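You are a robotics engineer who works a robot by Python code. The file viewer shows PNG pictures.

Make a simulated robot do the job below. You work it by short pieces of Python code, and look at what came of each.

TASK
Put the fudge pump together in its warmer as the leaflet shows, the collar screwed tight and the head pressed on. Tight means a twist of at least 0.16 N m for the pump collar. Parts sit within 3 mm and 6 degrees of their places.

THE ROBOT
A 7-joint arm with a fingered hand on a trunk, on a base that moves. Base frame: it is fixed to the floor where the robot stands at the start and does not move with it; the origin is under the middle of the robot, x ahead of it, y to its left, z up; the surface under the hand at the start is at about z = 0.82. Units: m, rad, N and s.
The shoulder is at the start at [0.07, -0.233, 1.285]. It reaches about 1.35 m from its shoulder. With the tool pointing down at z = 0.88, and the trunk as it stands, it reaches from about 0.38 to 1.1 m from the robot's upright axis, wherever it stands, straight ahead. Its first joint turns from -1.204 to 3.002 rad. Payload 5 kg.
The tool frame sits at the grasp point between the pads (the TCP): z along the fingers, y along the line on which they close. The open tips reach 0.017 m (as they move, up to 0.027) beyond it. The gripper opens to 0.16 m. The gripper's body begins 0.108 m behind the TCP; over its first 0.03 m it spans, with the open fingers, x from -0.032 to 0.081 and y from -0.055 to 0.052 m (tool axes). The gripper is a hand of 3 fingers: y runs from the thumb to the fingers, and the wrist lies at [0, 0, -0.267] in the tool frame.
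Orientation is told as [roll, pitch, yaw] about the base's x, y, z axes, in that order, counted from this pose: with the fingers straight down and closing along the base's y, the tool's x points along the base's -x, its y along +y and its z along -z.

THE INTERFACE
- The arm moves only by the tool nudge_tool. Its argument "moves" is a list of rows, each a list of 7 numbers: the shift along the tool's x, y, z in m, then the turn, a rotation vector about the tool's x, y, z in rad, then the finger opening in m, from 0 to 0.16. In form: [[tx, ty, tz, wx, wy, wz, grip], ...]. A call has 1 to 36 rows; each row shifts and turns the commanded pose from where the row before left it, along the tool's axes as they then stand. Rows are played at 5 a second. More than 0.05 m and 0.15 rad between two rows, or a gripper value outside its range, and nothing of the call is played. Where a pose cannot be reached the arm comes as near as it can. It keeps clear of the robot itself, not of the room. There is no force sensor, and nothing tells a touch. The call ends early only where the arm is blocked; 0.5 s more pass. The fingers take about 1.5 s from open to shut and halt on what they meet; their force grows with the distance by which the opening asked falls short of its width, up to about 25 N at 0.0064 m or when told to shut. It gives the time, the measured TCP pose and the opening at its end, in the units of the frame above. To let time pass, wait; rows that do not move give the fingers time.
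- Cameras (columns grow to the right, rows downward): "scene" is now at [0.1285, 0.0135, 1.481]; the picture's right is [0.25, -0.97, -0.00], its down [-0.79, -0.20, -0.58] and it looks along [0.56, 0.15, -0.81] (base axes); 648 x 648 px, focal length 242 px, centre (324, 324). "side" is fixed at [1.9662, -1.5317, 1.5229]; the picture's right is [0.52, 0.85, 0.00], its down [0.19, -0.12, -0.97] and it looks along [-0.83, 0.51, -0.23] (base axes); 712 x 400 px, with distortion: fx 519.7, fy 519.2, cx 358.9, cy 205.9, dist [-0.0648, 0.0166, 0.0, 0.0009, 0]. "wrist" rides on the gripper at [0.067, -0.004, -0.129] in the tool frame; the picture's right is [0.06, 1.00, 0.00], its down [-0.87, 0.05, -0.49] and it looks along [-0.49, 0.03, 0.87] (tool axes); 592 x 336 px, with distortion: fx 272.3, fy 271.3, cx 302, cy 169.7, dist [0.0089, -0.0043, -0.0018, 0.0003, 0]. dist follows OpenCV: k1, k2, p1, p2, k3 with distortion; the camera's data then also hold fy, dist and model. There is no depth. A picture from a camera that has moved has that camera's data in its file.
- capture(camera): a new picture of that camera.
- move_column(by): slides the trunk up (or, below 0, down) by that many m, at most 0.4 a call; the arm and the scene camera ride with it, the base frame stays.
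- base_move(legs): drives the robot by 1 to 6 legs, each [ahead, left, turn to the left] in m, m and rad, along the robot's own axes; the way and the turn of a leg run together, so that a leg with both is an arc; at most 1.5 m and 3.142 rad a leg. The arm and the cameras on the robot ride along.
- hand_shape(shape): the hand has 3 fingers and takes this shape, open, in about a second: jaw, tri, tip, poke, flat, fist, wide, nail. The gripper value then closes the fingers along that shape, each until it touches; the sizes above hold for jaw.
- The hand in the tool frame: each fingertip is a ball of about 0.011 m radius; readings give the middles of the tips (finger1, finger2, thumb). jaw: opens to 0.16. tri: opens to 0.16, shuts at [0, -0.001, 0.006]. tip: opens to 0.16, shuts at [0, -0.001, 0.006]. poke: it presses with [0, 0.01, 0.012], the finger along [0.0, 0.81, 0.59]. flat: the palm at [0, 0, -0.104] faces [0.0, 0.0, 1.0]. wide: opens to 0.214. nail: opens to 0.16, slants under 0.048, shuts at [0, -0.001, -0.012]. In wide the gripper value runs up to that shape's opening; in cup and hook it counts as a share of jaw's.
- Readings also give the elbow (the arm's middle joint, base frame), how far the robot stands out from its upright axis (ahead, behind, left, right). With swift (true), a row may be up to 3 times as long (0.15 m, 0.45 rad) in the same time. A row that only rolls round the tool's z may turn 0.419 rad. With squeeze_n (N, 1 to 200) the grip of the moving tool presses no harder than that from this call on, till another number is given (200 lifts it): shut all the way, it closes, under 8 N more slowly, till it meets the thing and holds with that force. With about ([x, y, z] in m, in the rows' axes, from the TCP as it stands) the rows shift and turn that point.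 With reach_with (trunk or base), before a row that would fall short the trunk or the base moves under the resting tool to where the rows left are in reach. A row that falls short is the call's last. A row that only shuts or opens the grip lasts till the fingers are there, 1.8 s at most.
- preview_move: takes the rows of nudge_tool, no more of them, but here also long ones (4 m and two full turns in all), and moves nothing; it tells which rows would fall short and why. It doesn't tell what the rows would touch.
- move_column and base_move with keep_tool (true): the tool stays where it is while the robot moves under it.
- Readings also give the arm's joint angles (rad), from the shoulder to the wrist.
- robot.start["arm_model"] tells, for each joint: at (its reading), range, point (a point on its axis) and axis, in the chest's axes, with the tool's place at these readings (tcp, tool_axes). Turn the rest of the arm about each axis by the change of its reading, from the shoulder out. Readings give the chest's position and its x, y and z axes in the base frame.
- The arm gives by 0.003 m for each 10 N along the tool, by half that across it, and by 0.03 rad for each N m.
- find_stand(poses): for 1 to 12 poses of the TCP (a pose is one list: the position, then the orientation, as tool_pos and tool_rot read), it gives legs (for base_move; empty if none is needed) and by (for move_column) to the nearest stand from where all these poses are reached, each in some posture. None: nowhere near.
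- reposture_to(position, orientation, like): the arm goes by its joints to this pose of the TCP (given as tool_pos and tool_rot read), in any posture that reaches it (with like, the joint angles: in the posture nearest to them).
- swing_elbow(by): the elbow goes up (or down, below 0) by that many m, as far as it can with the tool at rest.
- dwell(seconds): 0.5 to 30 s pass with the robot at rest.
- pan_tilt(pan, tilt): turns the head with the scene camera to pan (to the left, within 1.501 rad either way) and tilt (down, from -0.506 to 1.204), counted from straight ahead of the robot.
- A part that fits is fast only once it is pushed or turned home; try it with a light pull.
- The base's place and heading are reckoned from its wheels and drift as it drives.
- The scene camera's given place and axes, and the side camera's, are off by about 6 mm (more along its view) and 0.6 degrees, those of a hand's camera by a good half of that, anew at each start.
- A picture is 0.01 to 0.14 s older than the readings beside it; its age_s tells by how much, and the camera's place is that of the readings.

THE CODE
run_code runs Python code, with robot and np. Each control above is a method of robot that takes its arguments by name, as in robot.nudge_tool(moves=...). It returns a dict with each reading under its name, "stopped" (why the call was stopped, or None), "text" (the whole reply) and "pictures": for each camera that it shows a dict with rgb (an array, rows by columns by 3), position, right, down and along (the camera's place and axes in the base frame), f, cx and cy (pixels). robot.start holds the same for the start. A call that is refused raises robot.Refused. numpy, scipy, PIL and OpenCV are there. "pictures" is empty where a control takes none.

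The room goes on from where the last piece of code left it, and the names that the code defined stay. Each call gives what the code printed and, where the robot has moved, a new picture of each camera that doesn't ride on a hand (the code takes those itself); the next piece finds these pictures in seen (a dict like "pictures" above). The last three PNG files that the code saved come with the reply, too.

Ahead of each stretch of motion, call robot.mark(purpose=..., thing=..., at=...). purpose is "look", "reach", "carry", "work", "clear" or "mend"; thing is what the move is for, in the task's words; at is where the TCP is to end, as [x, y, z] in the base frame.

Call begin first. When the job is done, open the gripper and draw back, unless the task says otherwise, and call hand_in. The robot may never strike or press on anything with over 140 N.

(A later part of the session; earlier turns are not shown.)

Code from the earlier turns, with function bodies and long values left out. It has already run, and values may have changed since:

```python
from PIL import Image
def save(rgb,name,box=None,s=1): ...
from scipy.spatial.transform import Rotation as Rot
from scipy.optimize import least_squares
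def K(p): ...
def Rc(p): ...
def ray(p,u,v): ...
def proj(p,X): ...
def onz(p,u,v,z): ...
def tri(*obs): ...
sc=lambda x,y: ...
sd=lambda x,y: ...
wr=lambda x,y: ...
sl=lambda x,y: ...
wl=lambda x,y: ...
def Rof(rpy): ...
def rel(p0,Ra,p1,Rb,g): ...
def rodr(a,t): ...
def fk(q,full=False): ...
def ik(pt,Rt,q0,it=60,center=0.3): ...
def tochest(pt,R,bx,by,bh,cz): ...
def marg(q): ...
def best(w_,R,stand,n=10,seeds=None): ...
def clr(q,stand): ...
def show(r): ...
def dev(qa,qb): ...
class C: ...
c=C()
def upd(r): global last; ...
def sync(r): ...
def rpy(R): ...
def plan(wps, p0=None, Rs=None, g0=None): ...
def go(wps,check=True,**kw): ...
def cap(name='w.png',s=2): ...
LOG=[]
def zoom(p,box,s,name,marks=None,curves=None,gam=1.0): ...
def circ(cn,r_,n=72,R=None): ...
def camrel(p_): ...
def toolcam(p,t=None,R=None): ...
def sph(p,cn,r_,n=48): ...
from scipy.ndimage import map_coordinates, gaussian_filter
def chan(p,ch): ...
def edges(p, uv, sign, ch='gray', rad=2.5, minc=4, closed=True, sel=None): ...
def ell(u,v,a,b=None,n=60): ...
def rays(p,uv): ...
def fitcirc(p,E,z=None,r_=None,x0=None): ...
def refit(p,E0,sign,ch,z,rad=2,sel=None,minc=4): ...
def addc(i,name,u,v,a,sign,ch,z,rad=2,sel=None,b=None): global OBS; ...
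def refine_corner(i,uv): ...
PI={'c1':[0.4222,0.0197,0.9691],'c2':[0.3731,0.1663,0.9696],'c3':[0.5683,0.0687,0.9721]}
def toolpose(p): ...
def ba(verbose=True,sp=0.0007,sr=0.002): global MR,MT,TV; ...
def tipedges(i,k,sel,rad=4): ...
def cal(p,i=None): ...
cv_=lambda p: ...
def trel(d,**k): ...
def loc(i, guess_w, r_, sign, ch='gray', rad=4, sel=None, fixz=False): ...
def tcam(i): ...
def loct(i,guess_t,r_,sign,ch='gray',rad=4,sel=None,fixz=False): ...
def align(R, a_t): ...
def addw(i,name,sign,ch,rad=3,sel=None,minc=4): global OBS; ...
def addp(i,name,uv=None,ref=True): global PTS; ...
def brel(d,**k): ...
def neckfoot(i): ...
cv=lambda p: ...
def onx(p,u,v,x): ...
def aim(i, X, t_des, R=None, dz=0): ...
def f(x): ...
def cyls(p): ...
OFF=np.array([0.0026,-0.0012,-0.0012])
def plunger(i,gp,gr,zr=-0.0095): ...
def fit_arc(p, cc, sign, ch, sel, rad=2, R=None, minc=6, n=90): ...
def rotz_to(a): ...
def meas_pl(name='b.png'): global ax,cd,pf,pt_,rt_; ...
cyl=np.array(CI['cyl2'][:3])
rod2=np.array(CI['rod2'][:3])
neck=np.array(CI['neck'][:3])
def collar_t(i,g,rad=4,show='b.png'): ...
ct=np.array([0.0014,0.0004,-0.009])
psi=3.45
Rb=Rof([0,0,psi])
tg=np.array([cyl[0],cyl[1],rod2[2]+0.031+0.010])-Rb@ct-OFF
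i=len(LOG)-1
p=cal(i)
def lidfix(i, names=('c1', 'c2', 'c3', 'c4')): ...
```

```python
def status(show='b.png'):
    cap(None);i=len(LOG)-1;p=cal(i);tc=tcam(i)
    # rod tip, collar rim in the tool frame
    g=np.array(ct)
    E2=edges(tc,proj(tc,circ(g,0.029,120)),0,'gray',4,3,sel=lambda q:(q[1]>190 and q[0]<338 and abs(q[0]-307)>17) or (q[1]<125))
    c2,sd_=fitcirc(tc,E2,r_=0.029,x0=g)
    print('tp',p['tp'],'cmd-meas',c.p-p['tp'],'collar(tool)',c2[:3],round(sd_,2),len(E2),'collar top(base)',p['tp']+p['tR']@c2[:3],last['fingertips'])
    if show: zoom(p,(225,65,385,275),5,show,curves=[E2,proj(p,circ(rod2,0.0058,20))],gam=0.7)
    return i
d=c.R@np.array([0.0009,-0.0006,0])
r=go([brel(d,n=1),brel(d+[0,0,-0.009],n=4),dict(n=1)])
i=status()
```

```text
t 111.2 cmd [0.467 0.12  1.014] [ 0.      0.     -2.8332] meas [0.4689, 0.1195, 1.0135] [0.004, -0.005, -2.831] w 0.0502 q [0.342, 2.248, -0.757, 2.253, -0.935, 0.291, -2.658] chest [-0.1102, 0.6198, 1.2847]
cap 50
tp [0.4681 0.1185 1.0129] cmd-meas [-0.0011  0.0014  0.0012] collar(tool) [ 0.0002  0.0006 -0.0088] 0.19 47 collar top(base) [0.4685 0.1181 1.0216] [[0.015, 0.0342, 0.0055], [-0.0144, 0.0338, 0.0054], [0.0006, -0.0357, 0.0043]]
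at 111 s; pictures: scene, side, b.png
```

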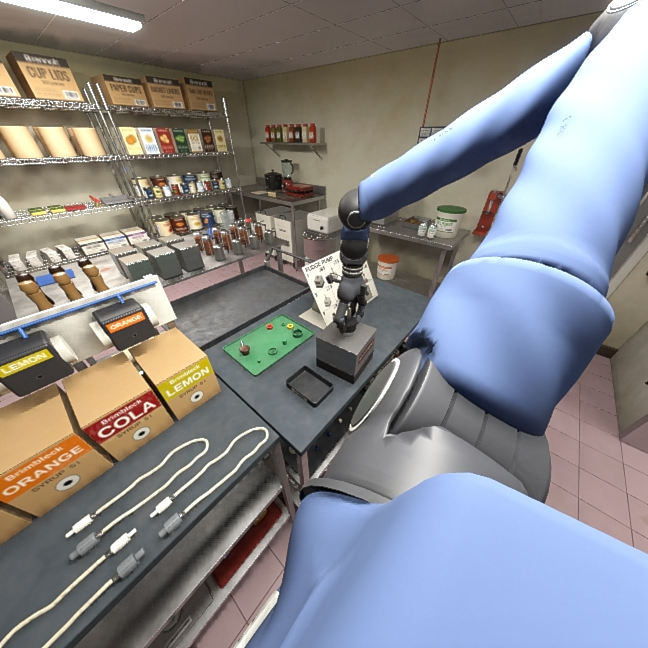

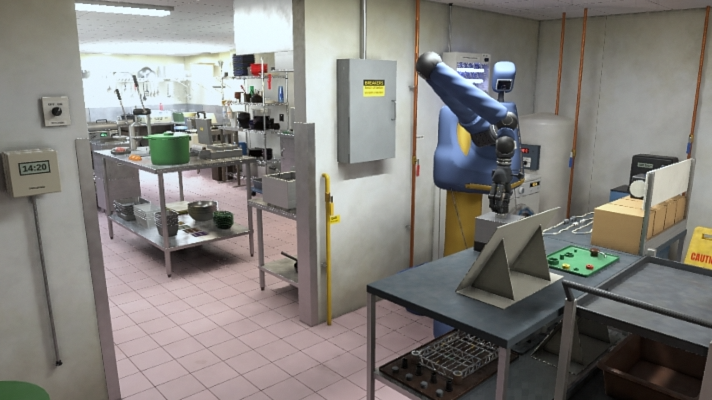

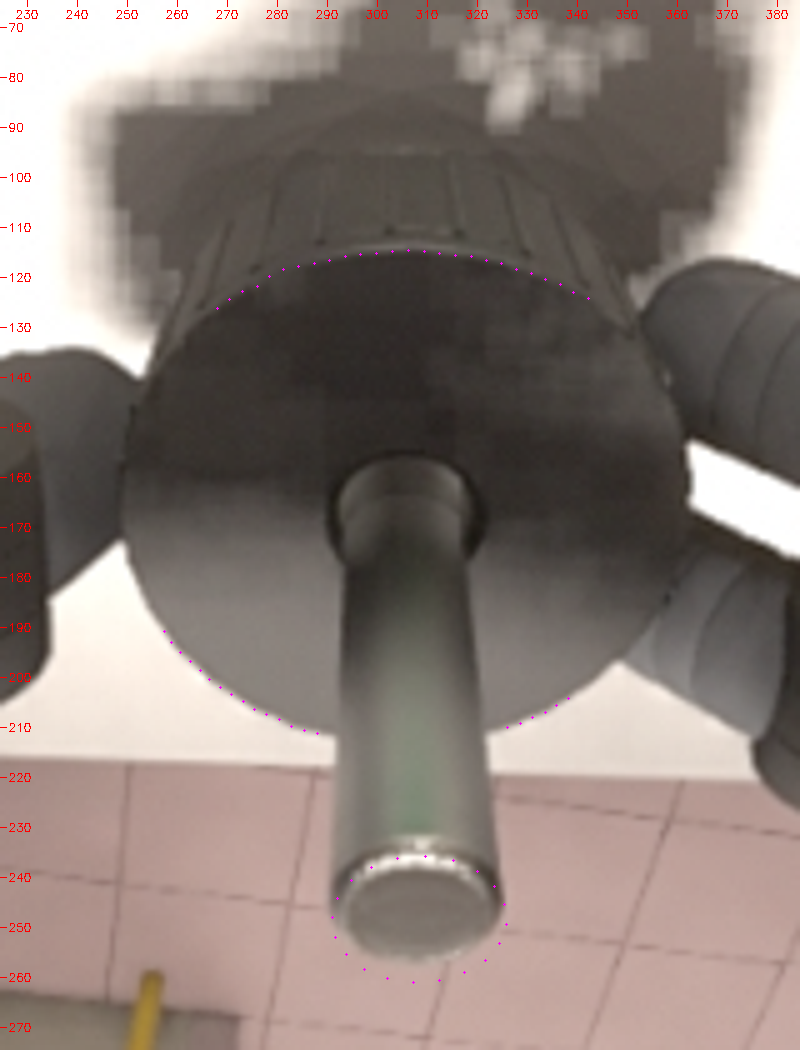

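```python
def col_edges(i,g,nz=np.array([0,0,1.])):
    tc=tcam(i);Rm=np.eye(3) if abs(nz[2])>0.999999 else rotz_to(nz)
    far=edges(tc,proj(tc,circ(g,0.029,160,Rm)),1,'gray',4,6,sel=lambda q:(q[1]>178 and q[0]<338 and abs(q[0]-307)>19))
    near=edges(tc,proj(tc,circ(g,0.0285,160,Rm)),0,'gray',4,2,sel=lambda q:q[1]<126)
    hole=edges(tc,proj(tc,circ(g,0.0083,60,Rm)),1,'gray',3,2,sel=lambda q:q[1]<172)
    return far,near,hole
def col_fit(i,g,radii=None,tilt=True,Es=None):
    tc=tcam(i);Es=Es or col_edges(i,np.array(g));o=np.array(tc['position']);Ds=[rays(tc,E)@Rc(tc).T for E in Es]
    def f(x):
        nz=np.array([x[3],x[4],1.]) if tilt else np.array([0,0,1.]);rr=radii if tilt else [0.029,x[3],x[4]];res=[]
        for D,r_ in zip(Ds,rr):
            X=o+D*(((x[:3]-o)@nz)/(D@nz))[:,None];res.append((np.linalg.norm(X-x[:3],axis=1)-r_)*1000)
        return np.concatenate(res)
    s=least_squares(f,np.r_[g,[0,0] if tilt else [0.0285,0.0083]],loss='soft_l1',f_scale=0.15,x_scale=[.001]*3+[.01]*2)
    print(i,s.x,round(float(np.std(s.fun)),2),[len(E) for E in Es]);return s.x,Es
for j in (49,50):
    Es=col_edges(j,ct)
    zoom(LOG[j],(235,85,375,225),7,'ab'[j-49]+'.png',curves=Es,gam=0.6)
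# rib ends as marks
for j in (47,48,49,50):
    g=chan(LOG[j],'gray');print(j,np.round(g[104:120,300:306].mean(1)).astype(int),np.round(g[90:100,300:312].mean(1)).astype(int))
```

```text
47 [60 58 58 57 53 52 56 62 57 46 44 43 42 42 42 41] [122 123 122 115  96  69  63  64  64  63]
48 [55 55 54 54 50 46 51 57 51 41 38 38 36 37 37 36] [122 123 131 147 131  71  53  56  56  56]
49 [53 53 53 53 48 44 50 59 53 36 31 31 30 30 29 28] [73 75 71 60 53 48 48 48 49 50]
50 [48 48 48 48 47 47 46 41 45 56 71 41 25 26 26 25] [48 50 51 53 56 56 47 46 46 47]
at 111 s; pictures: a.png, b.png
```

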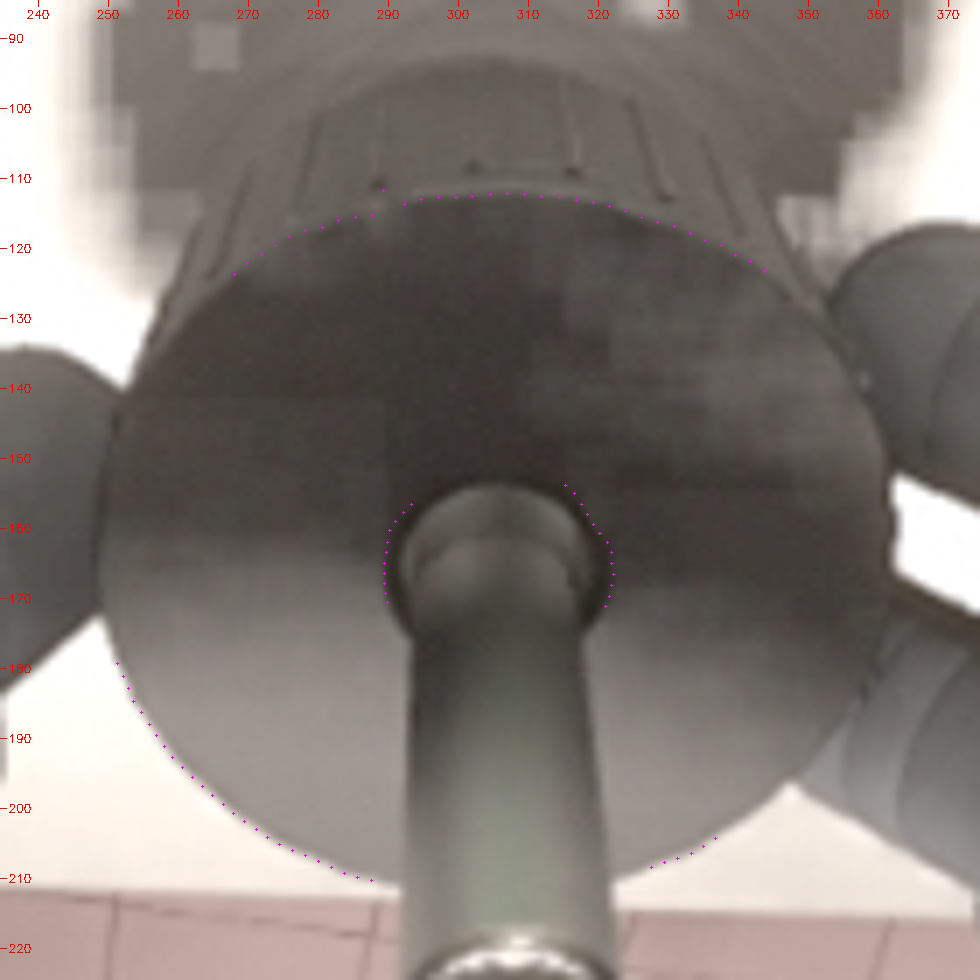

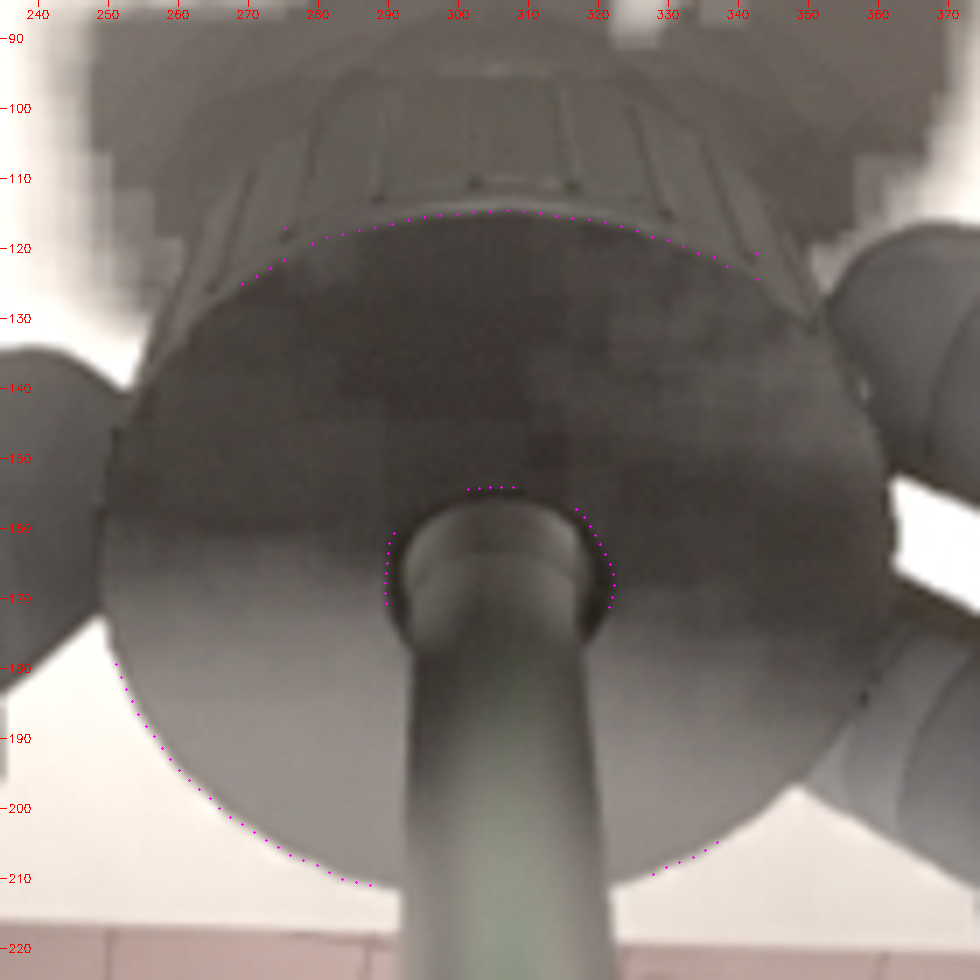

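```python
ct=np.array([0.0002,0.0006,-0.0083])
def rodpx(i,name=None):
    # rod tip in the tool frame from its far rim and sides
    tc=tcam(i);p=cal(i);g=p['tR'].T@(rod2-p['tp'])+[0,0,0.002]
    for k in range(3):
        E=edges(tc,proj(tc,circ(g,0.0057,50)),0,'gray',4 if k==0 else 2,4,sel=lambda q:q[1]>proj(tc,g)[1]-4)
        cc,sd_=fitcirc(tc,E,r_=0.0057,x0=g);g=cc[:3]
    return E,g,sd_
d=c.R@np.array([-0.0004,0,0])
r=go([brel(d+[0,0,-0.004],n=3),dict(n=1)])
i=status()
for j in (49,50,i):
    g=chan(LOG[j],'gray');print(j,np.round(g[104:122,300:306].mean(1)).astype(int),'lid',np.round(g[208:226,244:247].mean(1)).astype(int),rodpx(j)[1:])
```

```text
t 112.1 cmd [0.4666 0.1198 1.01  ] [ 0.      0.     -2.8332] meas [0.4682, 0.1195, 1.0118] [0.006, -0.003, -2.831] w 0.0506 q [0.344, 2.246, -0.761, 2.253, -0.932, 0.288, -2.66] chest [-0.1112, 0.6203, 1.2844]
cap 51
tp [0.4675 0.1185 1.0116] cmd-meas [-0.001   0.0013 -0.0015] collar(tool) [ 0.0002  0.0006 -0.0098] 0.47 42 collar top(base) [0.468  0.1181 1.0213] [[0.015, 0.0342, 0.0055], [-0.0144, 0.0338, 0.0054], [0.0006, -0.0357, 0.0043]]
49 [53 53 53 53 48 44 50 59 53 36 31 31 30 30 29 28 27 27] lid [229 227 224 194 137 108 128 130 130 129 128 129 129 129 128 129 130 131] (array([ 0.005 ,  0.0004, -0.0596]), 0.18847327248937212)
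50 [48 48 48 48 47 47 46 41 45 56 71 41 25 26 26 25 25 24] lid [223 223 220 219 217 216 218 218 184 133 121 123 123 124 125 125 125 127] (array([ 0.0041,  0.0004, -0.0656]), 0.1791323279457102)
51 [49 48 49 49 50 50 50 46 44 51 68 56 32 26 27 27 27 26] lid [232 231 231 230 227 227 225 224 223 196 136 125 129 131 130 130 131 130] (array([ 0.0047,  0.0003, -0.0671]), 0.19070410631901694)
at 112 s; pictures: scene, side, b.png
```

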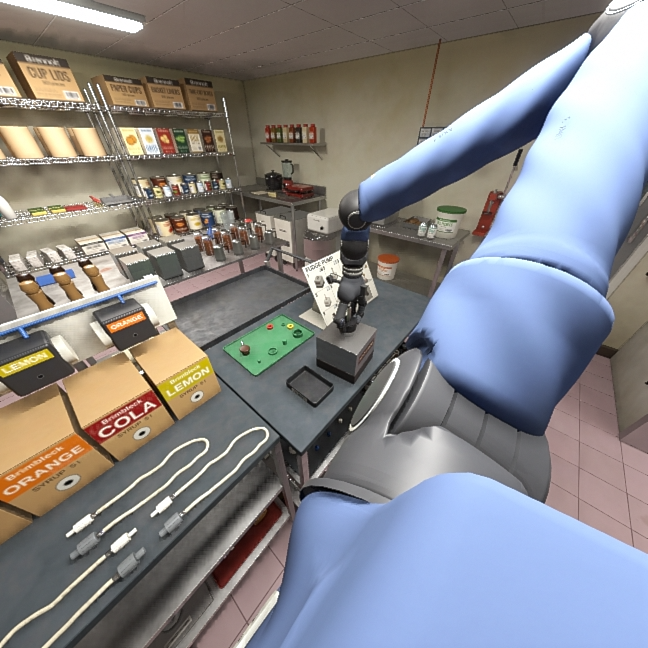

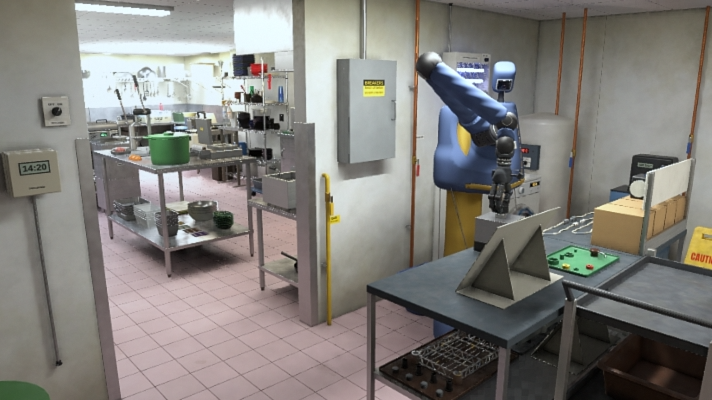

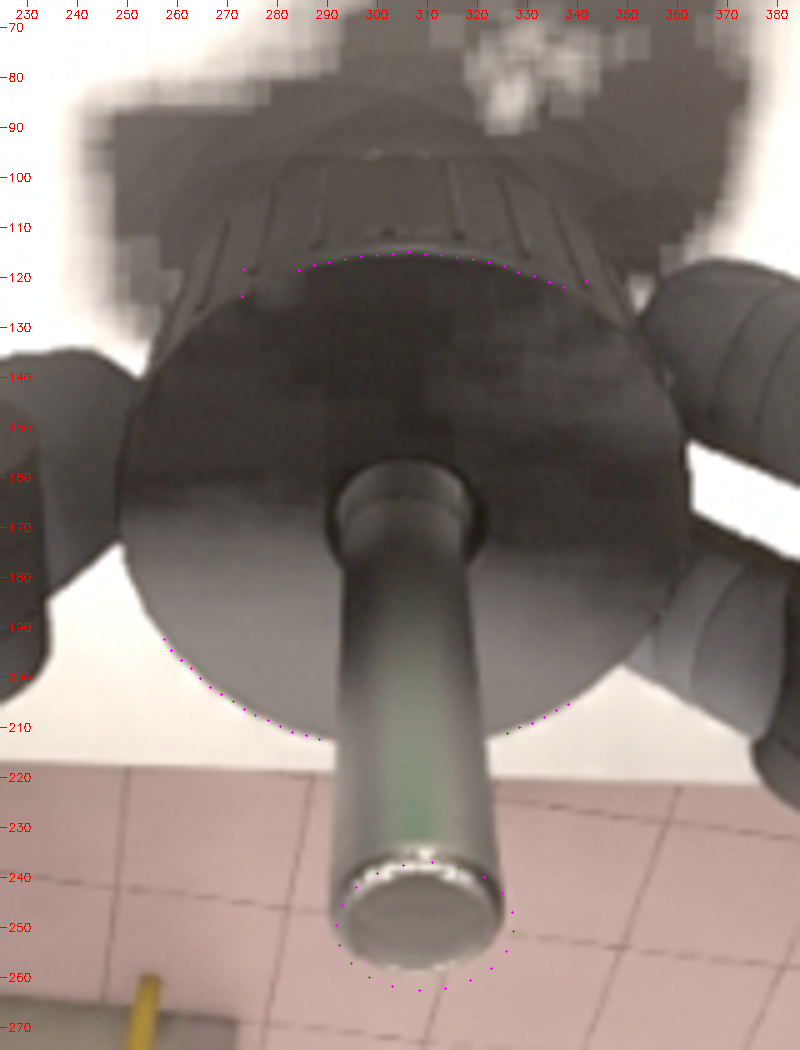

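```python
robot.mark(purpose='work',thing='pump collar',at=[0.469,0.119,1.004])
def roll(a,step=0.3,**k):
    n=int(np.ceil(abs(a)/step-1e-9));rows=[[0,0,0,0,0,float(a/n),float(c.g)]]*n
    r=robot.nudge_tool(moves=rows,**k)
    if r['stopped']: print('STOPPED',r['stopped'],r['text'])
    c.R=c.R@Rot.from_rotvec([0,0,a]).as_matrix();upd(r)
    print('t',r['clock'],'cmd',c.p,rpy(c.R),'meas',r['tool_pos'],r['tool_rot'],'w',r['width'],'q',r['joint angles'])
    return r
r=roll(1.5,0.25)
i=status();print(rodpx(i)[1:],lidfix(i))
Image.fromarray(LOG[i]['rgb']).resize((1184,672),Image.BICUBIC).save('a.png')
```

```text
t 113.7 cmd [0.4666 0.1198 1.01  ] [0.   0.   1.95] meas [0.4707, 0.1215, 1.0107] [0.0, -0.002, 1.952] w 0.0508 q [0.431, 2.189, -0.77, 2.246, -1.028, 0.278, -1.178]
cap 52
tp [0.4695 0.1212 1.0099] cmd-meas [-0.0029 -0.0013  0.0001] collar(tool) [ 0.0001 -0.0001 -0.0098] 0.25 43 collar top(base) [0.4696 0.1211 1.0198] [[0.015, 0.0342, 0.0055], [-0.0152, 0.0323, 0.0062], [-0.0004, -0.0365, 0.0036]]
(array([-0.0222,  0.0025, -0.0432]), 0.19120500450297437) [('c1', array([-0.0009,  0.0013])), ('c2', array([-0.0007,  0.0003])), ('c4', array([-0.,  0.]))]
at 114 s; pictures: scene, side, b.png, a.png
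```

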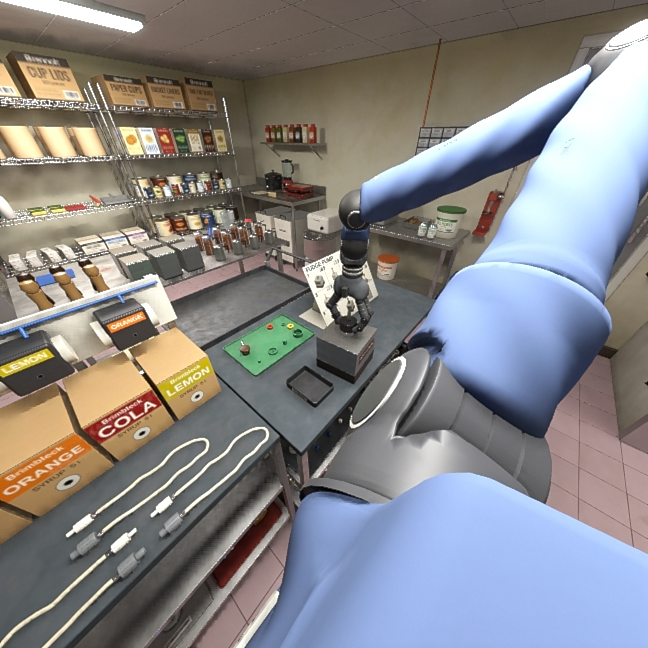

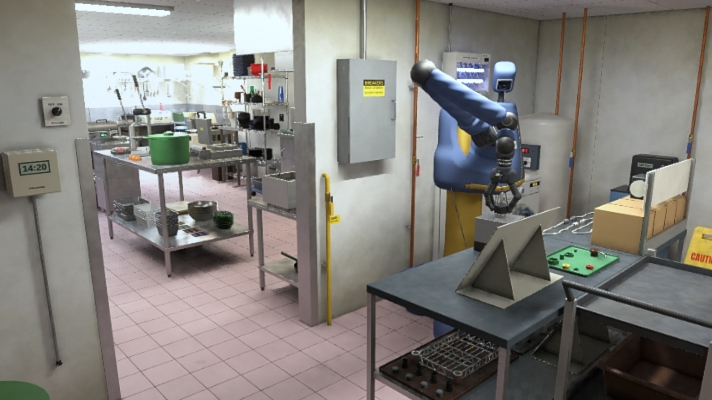

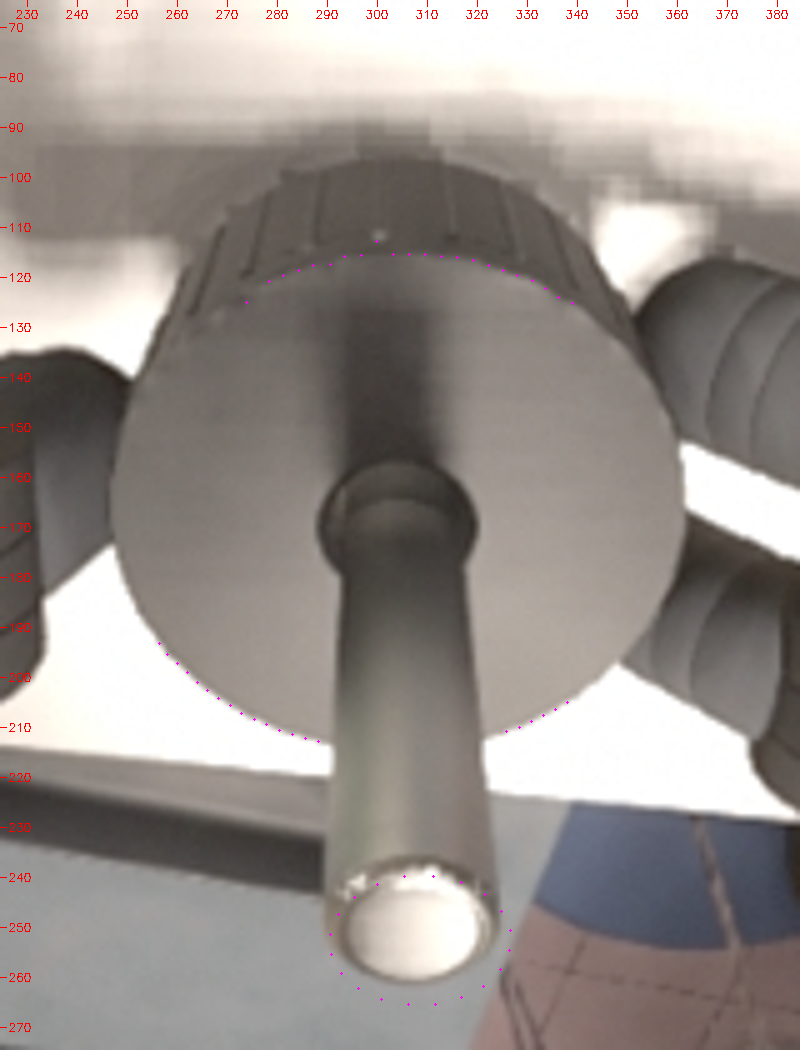

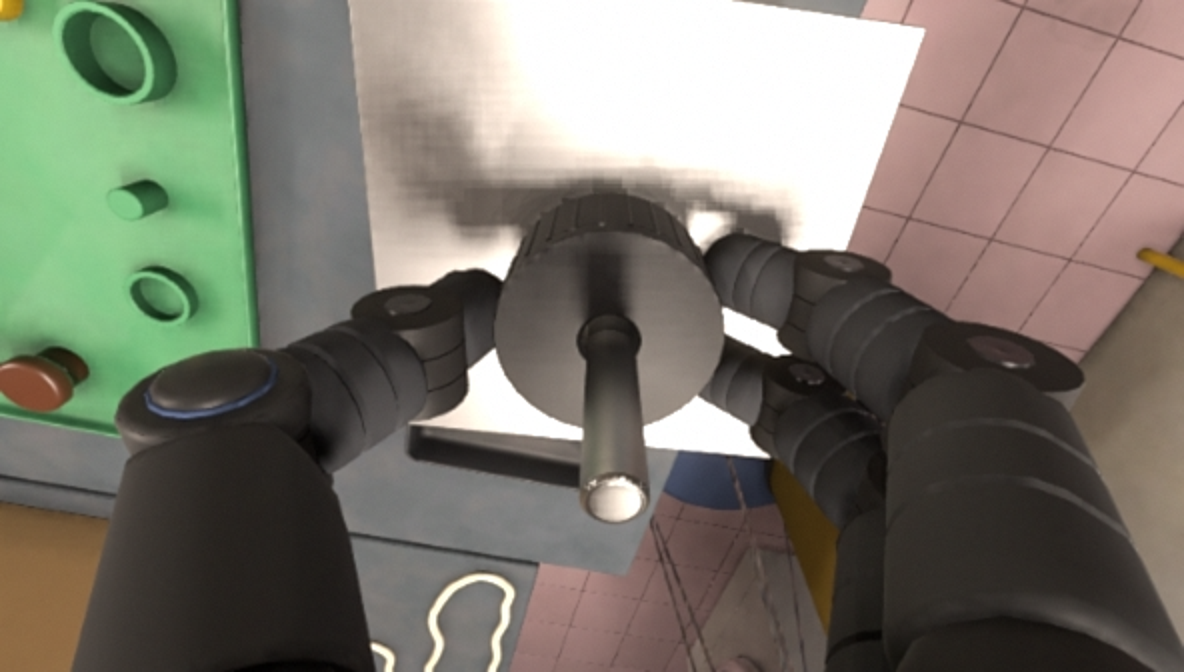

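```python
def vedge(i,u0,u1,v0,v1,sign):
    g=gaussian_filter(chan(LOG[i],'gray'),0.6)[v0:v1,u0:u1].mean(1);d=np.diff(g)*sign
    k=d.argmax();k=min(max(k,1),len(d)-2);off=0.5*(d[k-1]-d[k+1])/(d[k-1]-2*d[k]+d[k+1]);return round(v0+k+0.5+off,2)
def lidyaw(i):
    # heading of the lid from its edges, in the base frame
    p=cal(i);g=gaussian_filter(chan(p,'gray'),0.7);out=[]
    cs=[np.array(PI[k]) for k in('c1','c2','c4','c3')]
    for a,b in zip(cs,cs[1:]+cs[:1]):
        uv=proj(p,np.linspace(a,b,42)[1:-1]);t=uv[-1]-uv[0];t/=np.linalg.norm(t);n=np.array([t[1],-t[0]]);n*=np.sign(n@(uv.mean(0)-proj(p,np.mean(cs,0))))
        P=[];s=np.arange(-8,8.01,0.1)
        for q in uv:
            Q=q+s[:,None]*n
            if Q.min()<2 or Q[:,0].max()>589 or Q[:,1].max()>333: continue
            v=map_coordinates(g,[Q[:,1],Q[:,0]],order=1);d=v[:-14]-v[14:];k=d.argmax()
            if d[k]>25 and v[max(k-10,0)]>150 and 0<k<len(d)-1: P.append(onz(p,*Q[k+7],0.9683))
        if len(P)>=8:
            P=np.array(P);e=(b-a)[:2]/np.linalg.norm((b-a)[:2]);nn=np.array([-e[1],e[0]]);x=(P[:,:2]-a[:2])@e;y=(P[:,:2]-a[:2])@nn
            s_=least_squares(lambda w:(w[0]*(x-0.078)+w[1]-y)*1000,[0,0],loss='cauchy',f_scale=0.2,x_scale=0.001)
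            out.append((round(float(s_.x[0]),4),round(float(s_.x[1]),4),int((np.abs(s_.fun)<0.4).sum())))
    return out
def helix(a,dz,step=0.28,**k):
    n=max(1,int(np.ceil(abs(a-0.14)/step-1e-9)));rows=[[0,0,0,0,0,float((a-0.14)/n),float(c.g)]]*n
    rows=[[0,0,float(dz),0,0,0.14,float(c.g)]]+rows
    r=robot.nudge_tool(moves=rows,**k)
    if r['stopped']: print('STOPPED',r['stopped'],r['text'])
    c.p=c.p+c.R@np.array([0,0,dz]);c.R=c.R@Rot.from_rotvec([0,0,a]).as_matrix();upd(r)
    print('t',r['clock'],'cmd',c.p,rpy(c.R),'meas',r['tool_pos'],r['tool_rot'],'w',r['width'],'q',r['joint angles'])
    return r
r=helix(2.0,0.001,squeeze_n=8)
i=status()
for j in (49,50,51,52,i): print(j,'rod far',vedge(j,304,311,238,275,0+1),vedge(j,304,311,238,275,-1),'collar far',vedge(j,284,288,204,218,1),'lid',lidyaw(j))
Image.fromarray(LOG[i]['rgb']).resize((1184,672),Image.BICUBIC).save('a.png')
```

```text
t 115.9 cmd [0.4666 0.1198 1.009 ] [ 0.    0.   -0.05] meas [0.4725, 0.1185, 1.0113] [-0.006, 0.0, -0.053] w 0.0501 q [0.531, 2.128, -0.778, 2.243, -1.143, 0.253, 0.819]
cap 53
tp [0.4719 0.1192 1.0106] cmd-meas [-0.0053  0.0007 -0.0015] collar(tool) [-0.     -0.0008 -0.0101] 0.09 44 collar top(base) [0.4719 0.1184 1.0207] [[0.015, 0.0346, 0.006], [-0.0152, 0.0323, 0.0062], [-0.0005, -0.0371, 0.0058]]
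49 rod far 241.45 246.41 collar far 209.75 lid [(0.0008, 0.0019, 29), (0.0128, -0.0001, 23), (-0.0024, 0.0009, 19)]
50 rod far 255.99 240.69 collar far 210.55 lid [(-0.0007, 0.0011, 31), (0.0125, -0.0005, 22), (-0.0044, 0.0009, 19)]
51 rod far 258.31 238.76 collar far 211.53 lid [(0.0002, 0.0013, 31), (0.0129, -0.0004, 22), (-0.0039, 0.0006, 19)]
52 rod far 237.86 259.76 collar far 212.18 lid [(-0.0029, -0.0001, 17), (0.0058, 0.0003, 31), (-0.0032, -0.0001, 16)]
53 rod far 240.75 261.68 collar far 212.72 lid [(0.0036, -0.0, 16), (0.0072, -0.0007, 19), (-0.0046, 0.001, 14), (0.0017, 0.001, 16)]
at 116 s; pictures: scene, side, b.png, a.png
```

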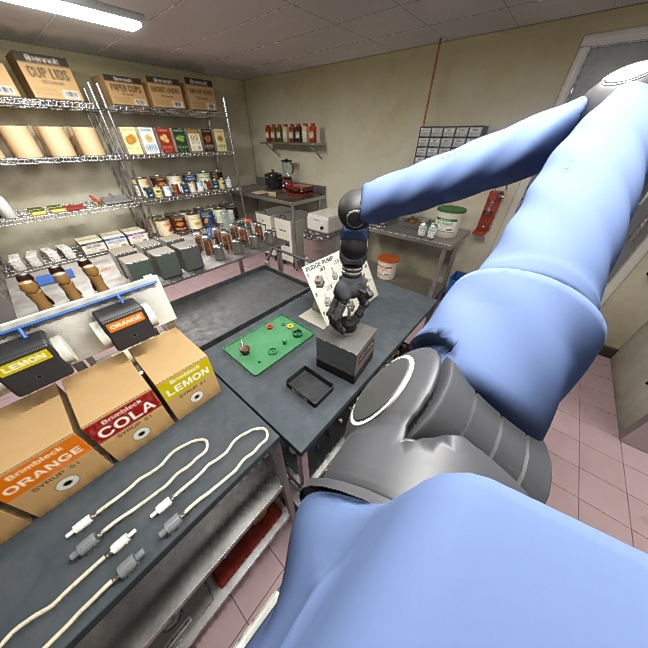

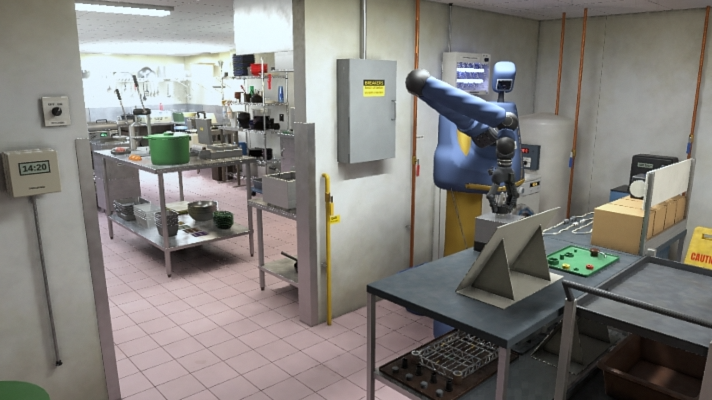

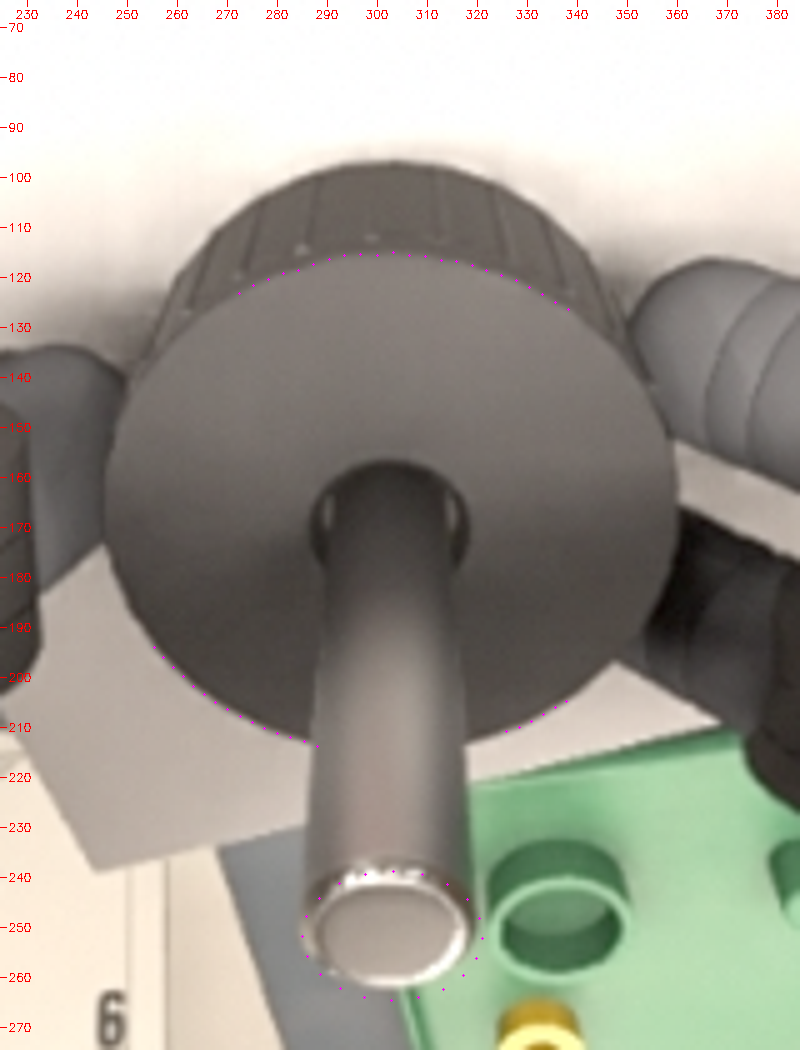

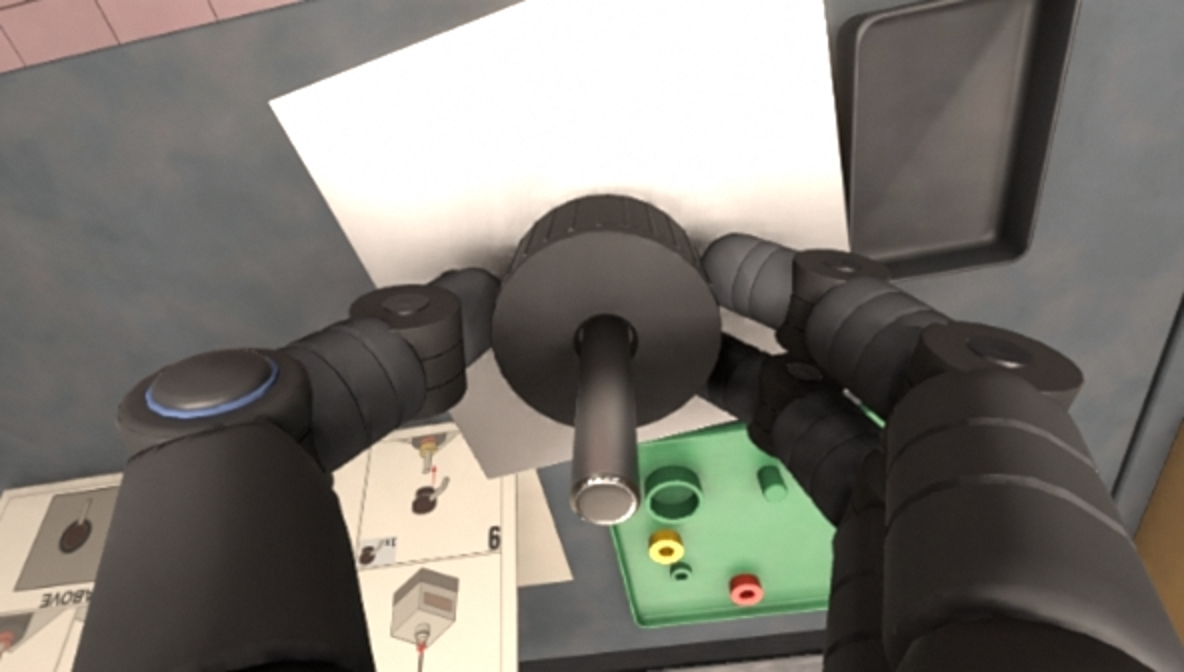

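```python
ZL=0.9683
cs_=np.array([PI[k] for k in('c1','c2','c4','c3')]);LC=cs_.mean(0)[:2]
def lid_pts(i,p=None,cs=None,rad=8):
    p=p or cal(i);g=gaussian_filter(chan(p,'gray'),0.7);out=[];cs=list(cs_ if cs is None else cs)
    for k,(a,b) in enumerate(zip(cs,cs[1:]+cs[:1])):
        X=np.linspace(a,b,42)[1:-1];Y=(X-p['position'])@Rc(p);X=X[(Y[:,2]>0.05)&(np.abs(Y[:,0]/Y[:,2])<1.3)&(np.abs(Y[:,1]/Y[:,2])<0.8)]
        if len(X)<3: continue
        uv=proj(p,X);t=uv[-1]-uv[0];t/=np.linalg.norm(t);n=np.array([t[1],-t[0]]);n*=np.sign(n@(uv.mean(0)-proj(p,np.mean(cs,0))))
        s=np.arange(-rad,rad+.01,0.1);P=[]
        for q in uv:
            Q=q+s[:,None]*n
            if Q.min()<2 or Q[:,0].max()>589 or Q[:,1].max()>333: continue
            v=map_coordinates(g,[Q[:,1],Q[:,0]],order=1);d=v[:-14]-v[14:];j=d.argmax()
            if d[j]>20 and v[max(j-10,0)]>125 and 0<j<len(d)-1: P.append(Q[j+7])
        if len(P)>=4: out.append((k,np.array(P)))
    return out
def square(th,half,cen=None):
    cen=LC if cen is None else cen
    e=np.array([np.cos(th),np.sin(th)]);f=np.array([-e[1],e[0]])
    return np.array([np.r_[cen+half*(a*e+b*f),ZL] for a,b in((-1,-1),(-1,1),(1,1),(1,-1))])
def lid_res(p,L,th,half,d):
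    Rm=Rot.from_rotvec(d[3:6]).as_matrix()@Rc(p);o=np.array(p['position'])+d[:3];cs=square(th,half);res=[]
    for k,P in L:
        D=P@Rm.T;X=o+D*((ZL-o[2])/D[:,2])[:,None];a,b=cs[k],cs[(k+1)%4];e=(b-a)[:2]/np.linalg.norm((b-a)[:2]);res.append(((X[:,:2]-a[:2])@[-e[1],e[0]])/0.0003*np.sqrt(4/len(P)))
    return np.concatenate(res)
vs=[2,9,12,24,25,29,32,33,38,43,47,48]
LL={i:[(k,rays(LOG[i],P)) for k,P in lid_pts(i)] for i in vs};PC={i:cal(i) for i in vs}
def f(x):
    res=[]
    for j,i in enumerate(vs):
        d=x[2+6*j:8+6*j];res+=[lid_res(PC[i],LL[i],x[0],x[1],d),d[:3]/0.001,d[3:]/0.002]
    return np.concatenate(res)
s=least_squares(f,np.r_[0.32,0.0785,np.zeros(6*len(vs))],loss='cauchy',x_scale=0.001);TH,HALF=s.x[:2];print(TH,HALF,LC);print(s.x[2:].reshape(-1,6)[:,:3])
cs_=square(TH,HALF)
def lidcal(i,free_yaw=False):
    p=cal(i)
    L=[(k,rays(p,P)) for k,P in lid_pts(i)]
    sg=np.array([0.002,0.002,0.002,0.002,0.002,0.05 if free_yaw else 0.002])
    s=least_squares(lambda d:np.r_[lid_res(p,L,TH,HALF,d),d/sg],np.zeros(6),loss='cauchy',x_scale=0.001)
    d=s.x;q=dict(p);dR=Rot.from_rotvec(d[3:]).as_matrix();q['position']=p['position']+d[:3];q['right'],q['down'],q['along']=(dR@Rc(p)).T
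    q['tR']=dR@p['tR'];q['tp']=q['position']-q['tR']@MT;q['d']=d;q['nl']=[(k,len(P)) for k,P in L];return q
def collar_h(i,zg=1.022):
    p=lidcal(i);g=np.array([LC[0],LC[1],zg])
    E=edges(p,proj(p,circ(g,0.029,160)),1,'gray',6,6,sel=lambda q:(q[1]>178 and q[0]<335 and abs(q[0]-306)>20))
    D=rays(p,E)@Rc(p).T;o=p['position']
    s=least_squares(lambda z:(np.linalg.norm((o+D*((z[0]-o[2])/D[:,2])[:,None])[:,:2]-LC,axis=1)-0.029)*1000,[zg],loss='cauchy',f_scale=0.2,x_scale=0.001)
    print(i,'tp',p['tp'],'d',p['d'],p['nl'],'collar z',round(s.x[0],4),round(float(np.std(s.fun)),2),'axis in tool',p['tR'].T@(np.r_[LC,s.x[0]]-p['tp']))
    return s.x[0]
for j in (49,50,51,52,53): collar_h(j,1.028 if j==49 else 1.022)
```

```text
0.32687540564833506 0.07816671052498957 [0.4703 0.1193]
[[ 0.     -0.0001 -0.0008]
 [-0.0003  0.0005 -0.    ]
 [-0.0001  0.0002  0.0001]
 [-0.0006 -0.0002  0.0002]
 [-0.     -0.     -0.0001]
 [ 0.0001 -0.     -0.0002]
 [-0.0002 -0.0006 -0.0003]
 [-0.0003 -0.0002 -0.0001]
 [-0.0001 -0.0001 -0.    ]
 [-0.0003 -0.0008  0.0008]
 [ 0.0001  0.0003 -0.0008]
 [-0.0031 -0.001   0.    ]]
49 tp [0.4687 0.1189 1.0189] d [ 0.0008  0.0007 -0.0009  0.0003 -0.0001  0.    ] [(0, 29), (1, 23), (3, 21)] collar z 1.0283 0.26 axis in tool [ 0.0015  0.0002 -0.0094]
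50 tp [0.4685 0.1193 1.0125] d [ 0.0004  0.0007 -0.0003  0.0007  0.      0.0005] [(0, 31), (1, 22), (3, 19)] collar z 1.023 0.09 axis in tool [ 0.0016  0.0007 -0.0105]
51 tp [0.4683 0.1192 1.0114] d [ 0.0008  0.0006 -0.0002  0.0005  0.      0.0002] [(0, 30), (1, 23), (3, 19)] collar z 1.0231 0.07 axis in tool [ 0.0018  0.0006 -0.0117]
52 tp [0.4696 0.1206 1.0103] d [ 0.0001 -0.0006  0.0004  0.0004 -0.0012  0.0018] [(0, 17), (1, 32), (2, 19)] collar z 1.0218 0.08 axis in tool [ 0.0014 -0.0001 -0.0115]
53 tp [0.4713 0.1199 1.0099] d [-0.0006  0.0007 -0.0006  0.0001  0.     -0.    ] [(0, 16), (1, 19), (2, 14), (3, 18)] collar z 1.0213 0.1 axis in tool [ 0.001  -0.0007 -0.0113]
at 116 s; pictures: none, as the robot has not moved
```

```python
def ribs(i):
    # phase of the ribs in the tool frame, about the collar's own centre
    tc=tcam(i);g=np.array([0.0014,0,-0.011])
    E=edges(tc,proj(tc,circ(g,0.029,160)),1,'gray',6,6,sel=lambda q:(q[1]>178 and q[0]<335 and abs(q[0]-306)>20))
    cc,_=fitcirc(tc,E,z=g[2],r_=0.029,x0=g)
    a=np.radians(np.linspace(-50,50,201));im=chan(LOG[i],'gray');prof=[]
    for dz in np.linspace(0.004,0.02,9):
        uv=proj(tc,np.c_[cc[0]+0.029*np.cos(a),cc[1]+0.029*np.sin(a),cc[2]+dz+0*a]);prof.append(map_coordinates(im,[uv[:,1],uv[:,0]],order=1))
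    return np.array(prof),cc
def ribplot(idx,name='c.png'):
    rows=[]
    for j in idx:
        pr,cc=ribs(j);pr=pr-gaussian_filter(pr,(0,12));rows+=[np.clip(128+pr*14,0,255),np.zeros((1,201))]
    Image.fromarray(np.vstack(rows).astype(np.uint8)).resize((1005,len(idx)*80),Image.BICUBIC).save(name)
r=helix(2.0,0.0008)
i=status();collar_h(i);print(lidcal(i,True)['d'])
ribplot([49,51,52,53,i])
```

```text
t 117.8 cmd [0.4666 0.1198 1.0082] [ 0.    0.   -2.05] meas [0.4694, 0.1187, 1.0105] [0.002, -0.007, -2.05] w 0.0496 q [0.628, 2.079, -0.806, 2.239, -1.236, 0.237, 2.805]
cap 54
tp [0.4691 0.118  1.0097] cmd-meas [-0.0025  0.0018 -0.0014] collar(tool) [ 0.0008 -0.     -0.0112] 0.51 33 collar top(base) [0.4695 0.1188 1.0208] [[0.0153, 0.0351, 0.0066], [-0.0157, 0.0336, 0.0073], [-0.0004, -0.0375, 0.0049]]
54 tp [0.4697 0.1185 1.0089] d [ 0.0006  0.0005 -0.0008 -0.0001 -0.     -0.    ] [(0, 24), (1, 25), (2, 19), (3, 16)] collar z 1.0205 0.08 axis in tool [ 0.0008  0.0002 -0.0115]
[ 0.0006  0.0005 -0.0008 -0.0001 -0.     -0.0001]
at 118 s; pictures: scene, side, b.png, c.png
```

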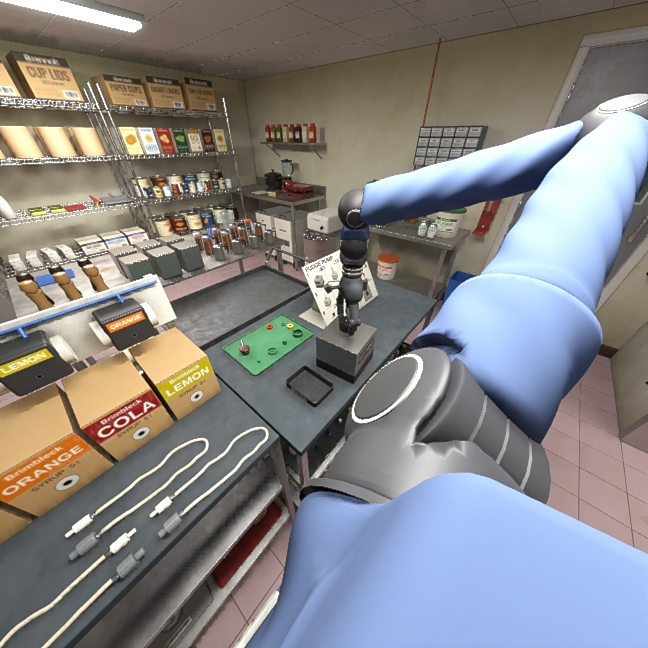

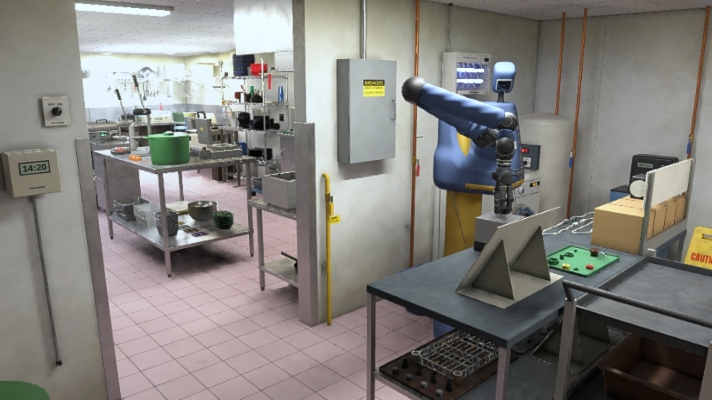

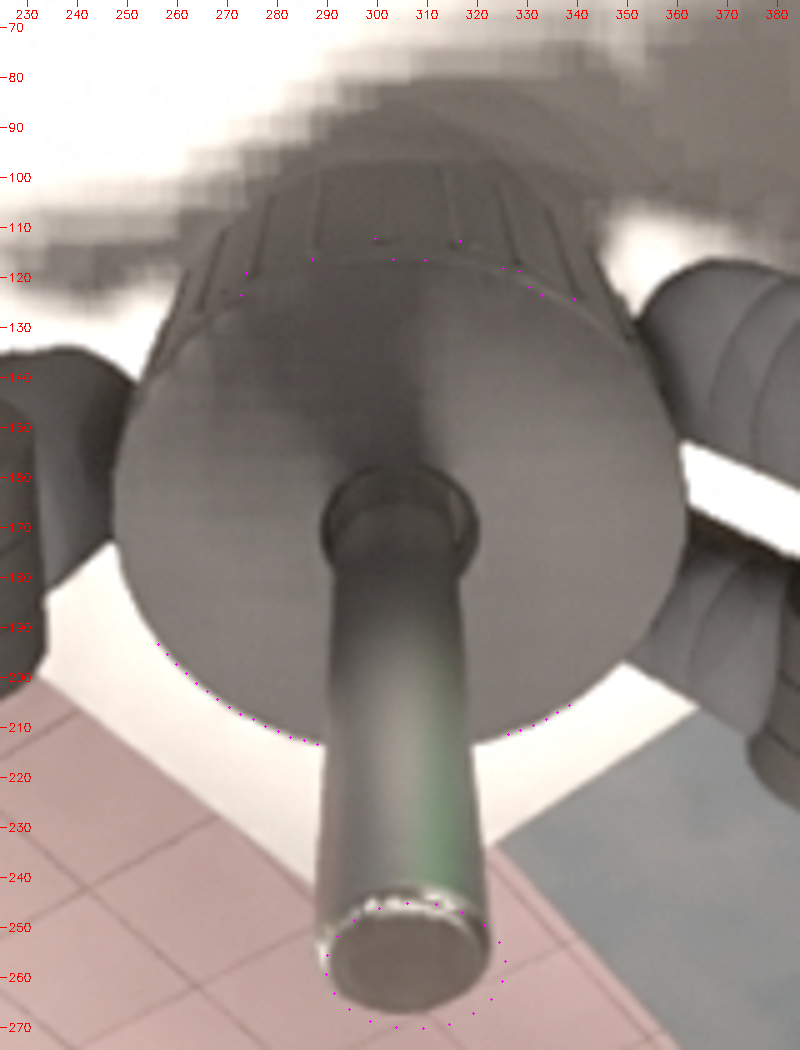

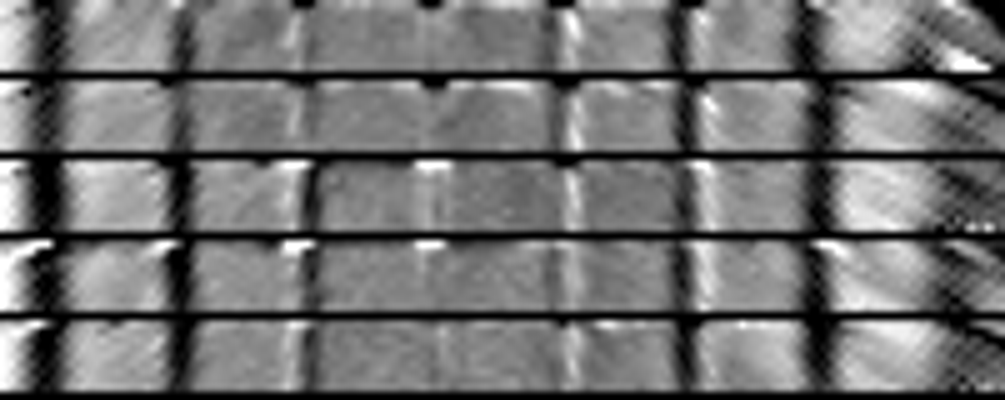

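```python
def regrip(a=-5.5,dp=(0,0,0),sq=8):
    n=int(np.ceil(abs(a+0.14)/0.41));g=0.068
    d=c.R.T@np.array(dp,float)
    rows=[[0,0,0,0,0,0,g],[*map(float,d),0,0,-0.14,g]]+[[0,0,0,0,0,float((a+0.14)/n),g]]*n+[[0,0,0,0,0,0,g],[0,0,0,0,0,0,0.0]]
    t=robot.preview_move(moves=rows)['text']
    if not t.startswith('every'): print(t);return
    r=robot.nudge_tool(moves=rows,squeeze_n=sq)
    if r['stopped']: print('STOPPED',r['stopped'],r['text'])
    c.p=c.p+np.array(dp);c.R=c.R@Rot.from_rotvec([0,0,a]).as_matrix();c.g=0.0;upd(r)
    print('t',r['clock'],'cmd',c.p,rpy(c.R),'meas',r['tool_pos'],r['tool_rot'],'w',r['width'],'q',r['joint angles'])
    return r
r=regrip(-5.5,(0.0008,0,0.003))
i0=status('a.png');collar_h(i0)
r=helix(2.75,0.0015)
i=status();collar_h(i);print(lidcal(i,True)['d'])
ribplot([i0,i])
```

```text
t 124.0 cmd [0.4674 0.1198 1.0112] [ 0.      0.     -2.8332] meas [0.4708, 0.1221, 1.01] [0.0, -0.006, -2.831] w 0.0502 q [0.342, 2.241, -0.757, 2.25, -0.934, 0.291, -2.662]
cap 55
tp [0.4701 0.1202 1.0097] cmd-meas [-0.0027 -0.0004  0.0015] collar(tool) [ 0.0015  0.0008 -0.0141] 0.21 11 collar top(base) [0.4719 0.1199 1.0238] [[0.0153, 0.0351, 0.0066], [-0.0146, 0.0367, 0.006], [-0.0004, -0.0375, 0.0049]]
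55 tp [0.4711 0.1204 1.0091] d [ 0.0009  0.0001 -0.0006  0.0007  0.      0.0005] [(0, 31), (1, 24), (3, 18)] collar z 1.0203 0.05 axis in tool [-0.0012  0.0008 -0.0112]
t 126.5 cmd [0.4674 0.1198 1.0097] [0.  0.  0.7] meas [0.4695, 0.1188, 1.0087] [0.001, 0.001, 0.696] w 0.0498 q [0.497, 2.147, -0.782, 2.241, -1.103, 0.262, 0.068]
cap 56
tp [0.4697 0.119  1.0083] cmd-meas [-0.0023  0.0008  0.0015] collar(tool) [ 0.0008  0.0036 -0.0101] 0.88 13 collar top(base) [0.4667 0.1213 1.0184] [[0.015, 0.0345, 0.0052], [-0.0143, 0.0348, 0.0062], [-0.0004, -0.0375, 0.0049]]
56 tp [0.4695 0.1187 1.0077] d [-0.0002 -0.0004 -0.0006  0.0002 -0.0001  0.0005] [(0, 21), (1, 18), (2, 19), (3, 25)] collar z 1.0189 0.14 axis in tool [-0.001  -0.     -0.0113]
[-0.0001 -0.0005 -0.0006  0.0002  0.      0.0012]
at 127 s; pictures: scene, side, a.png, b.png, c.png
```

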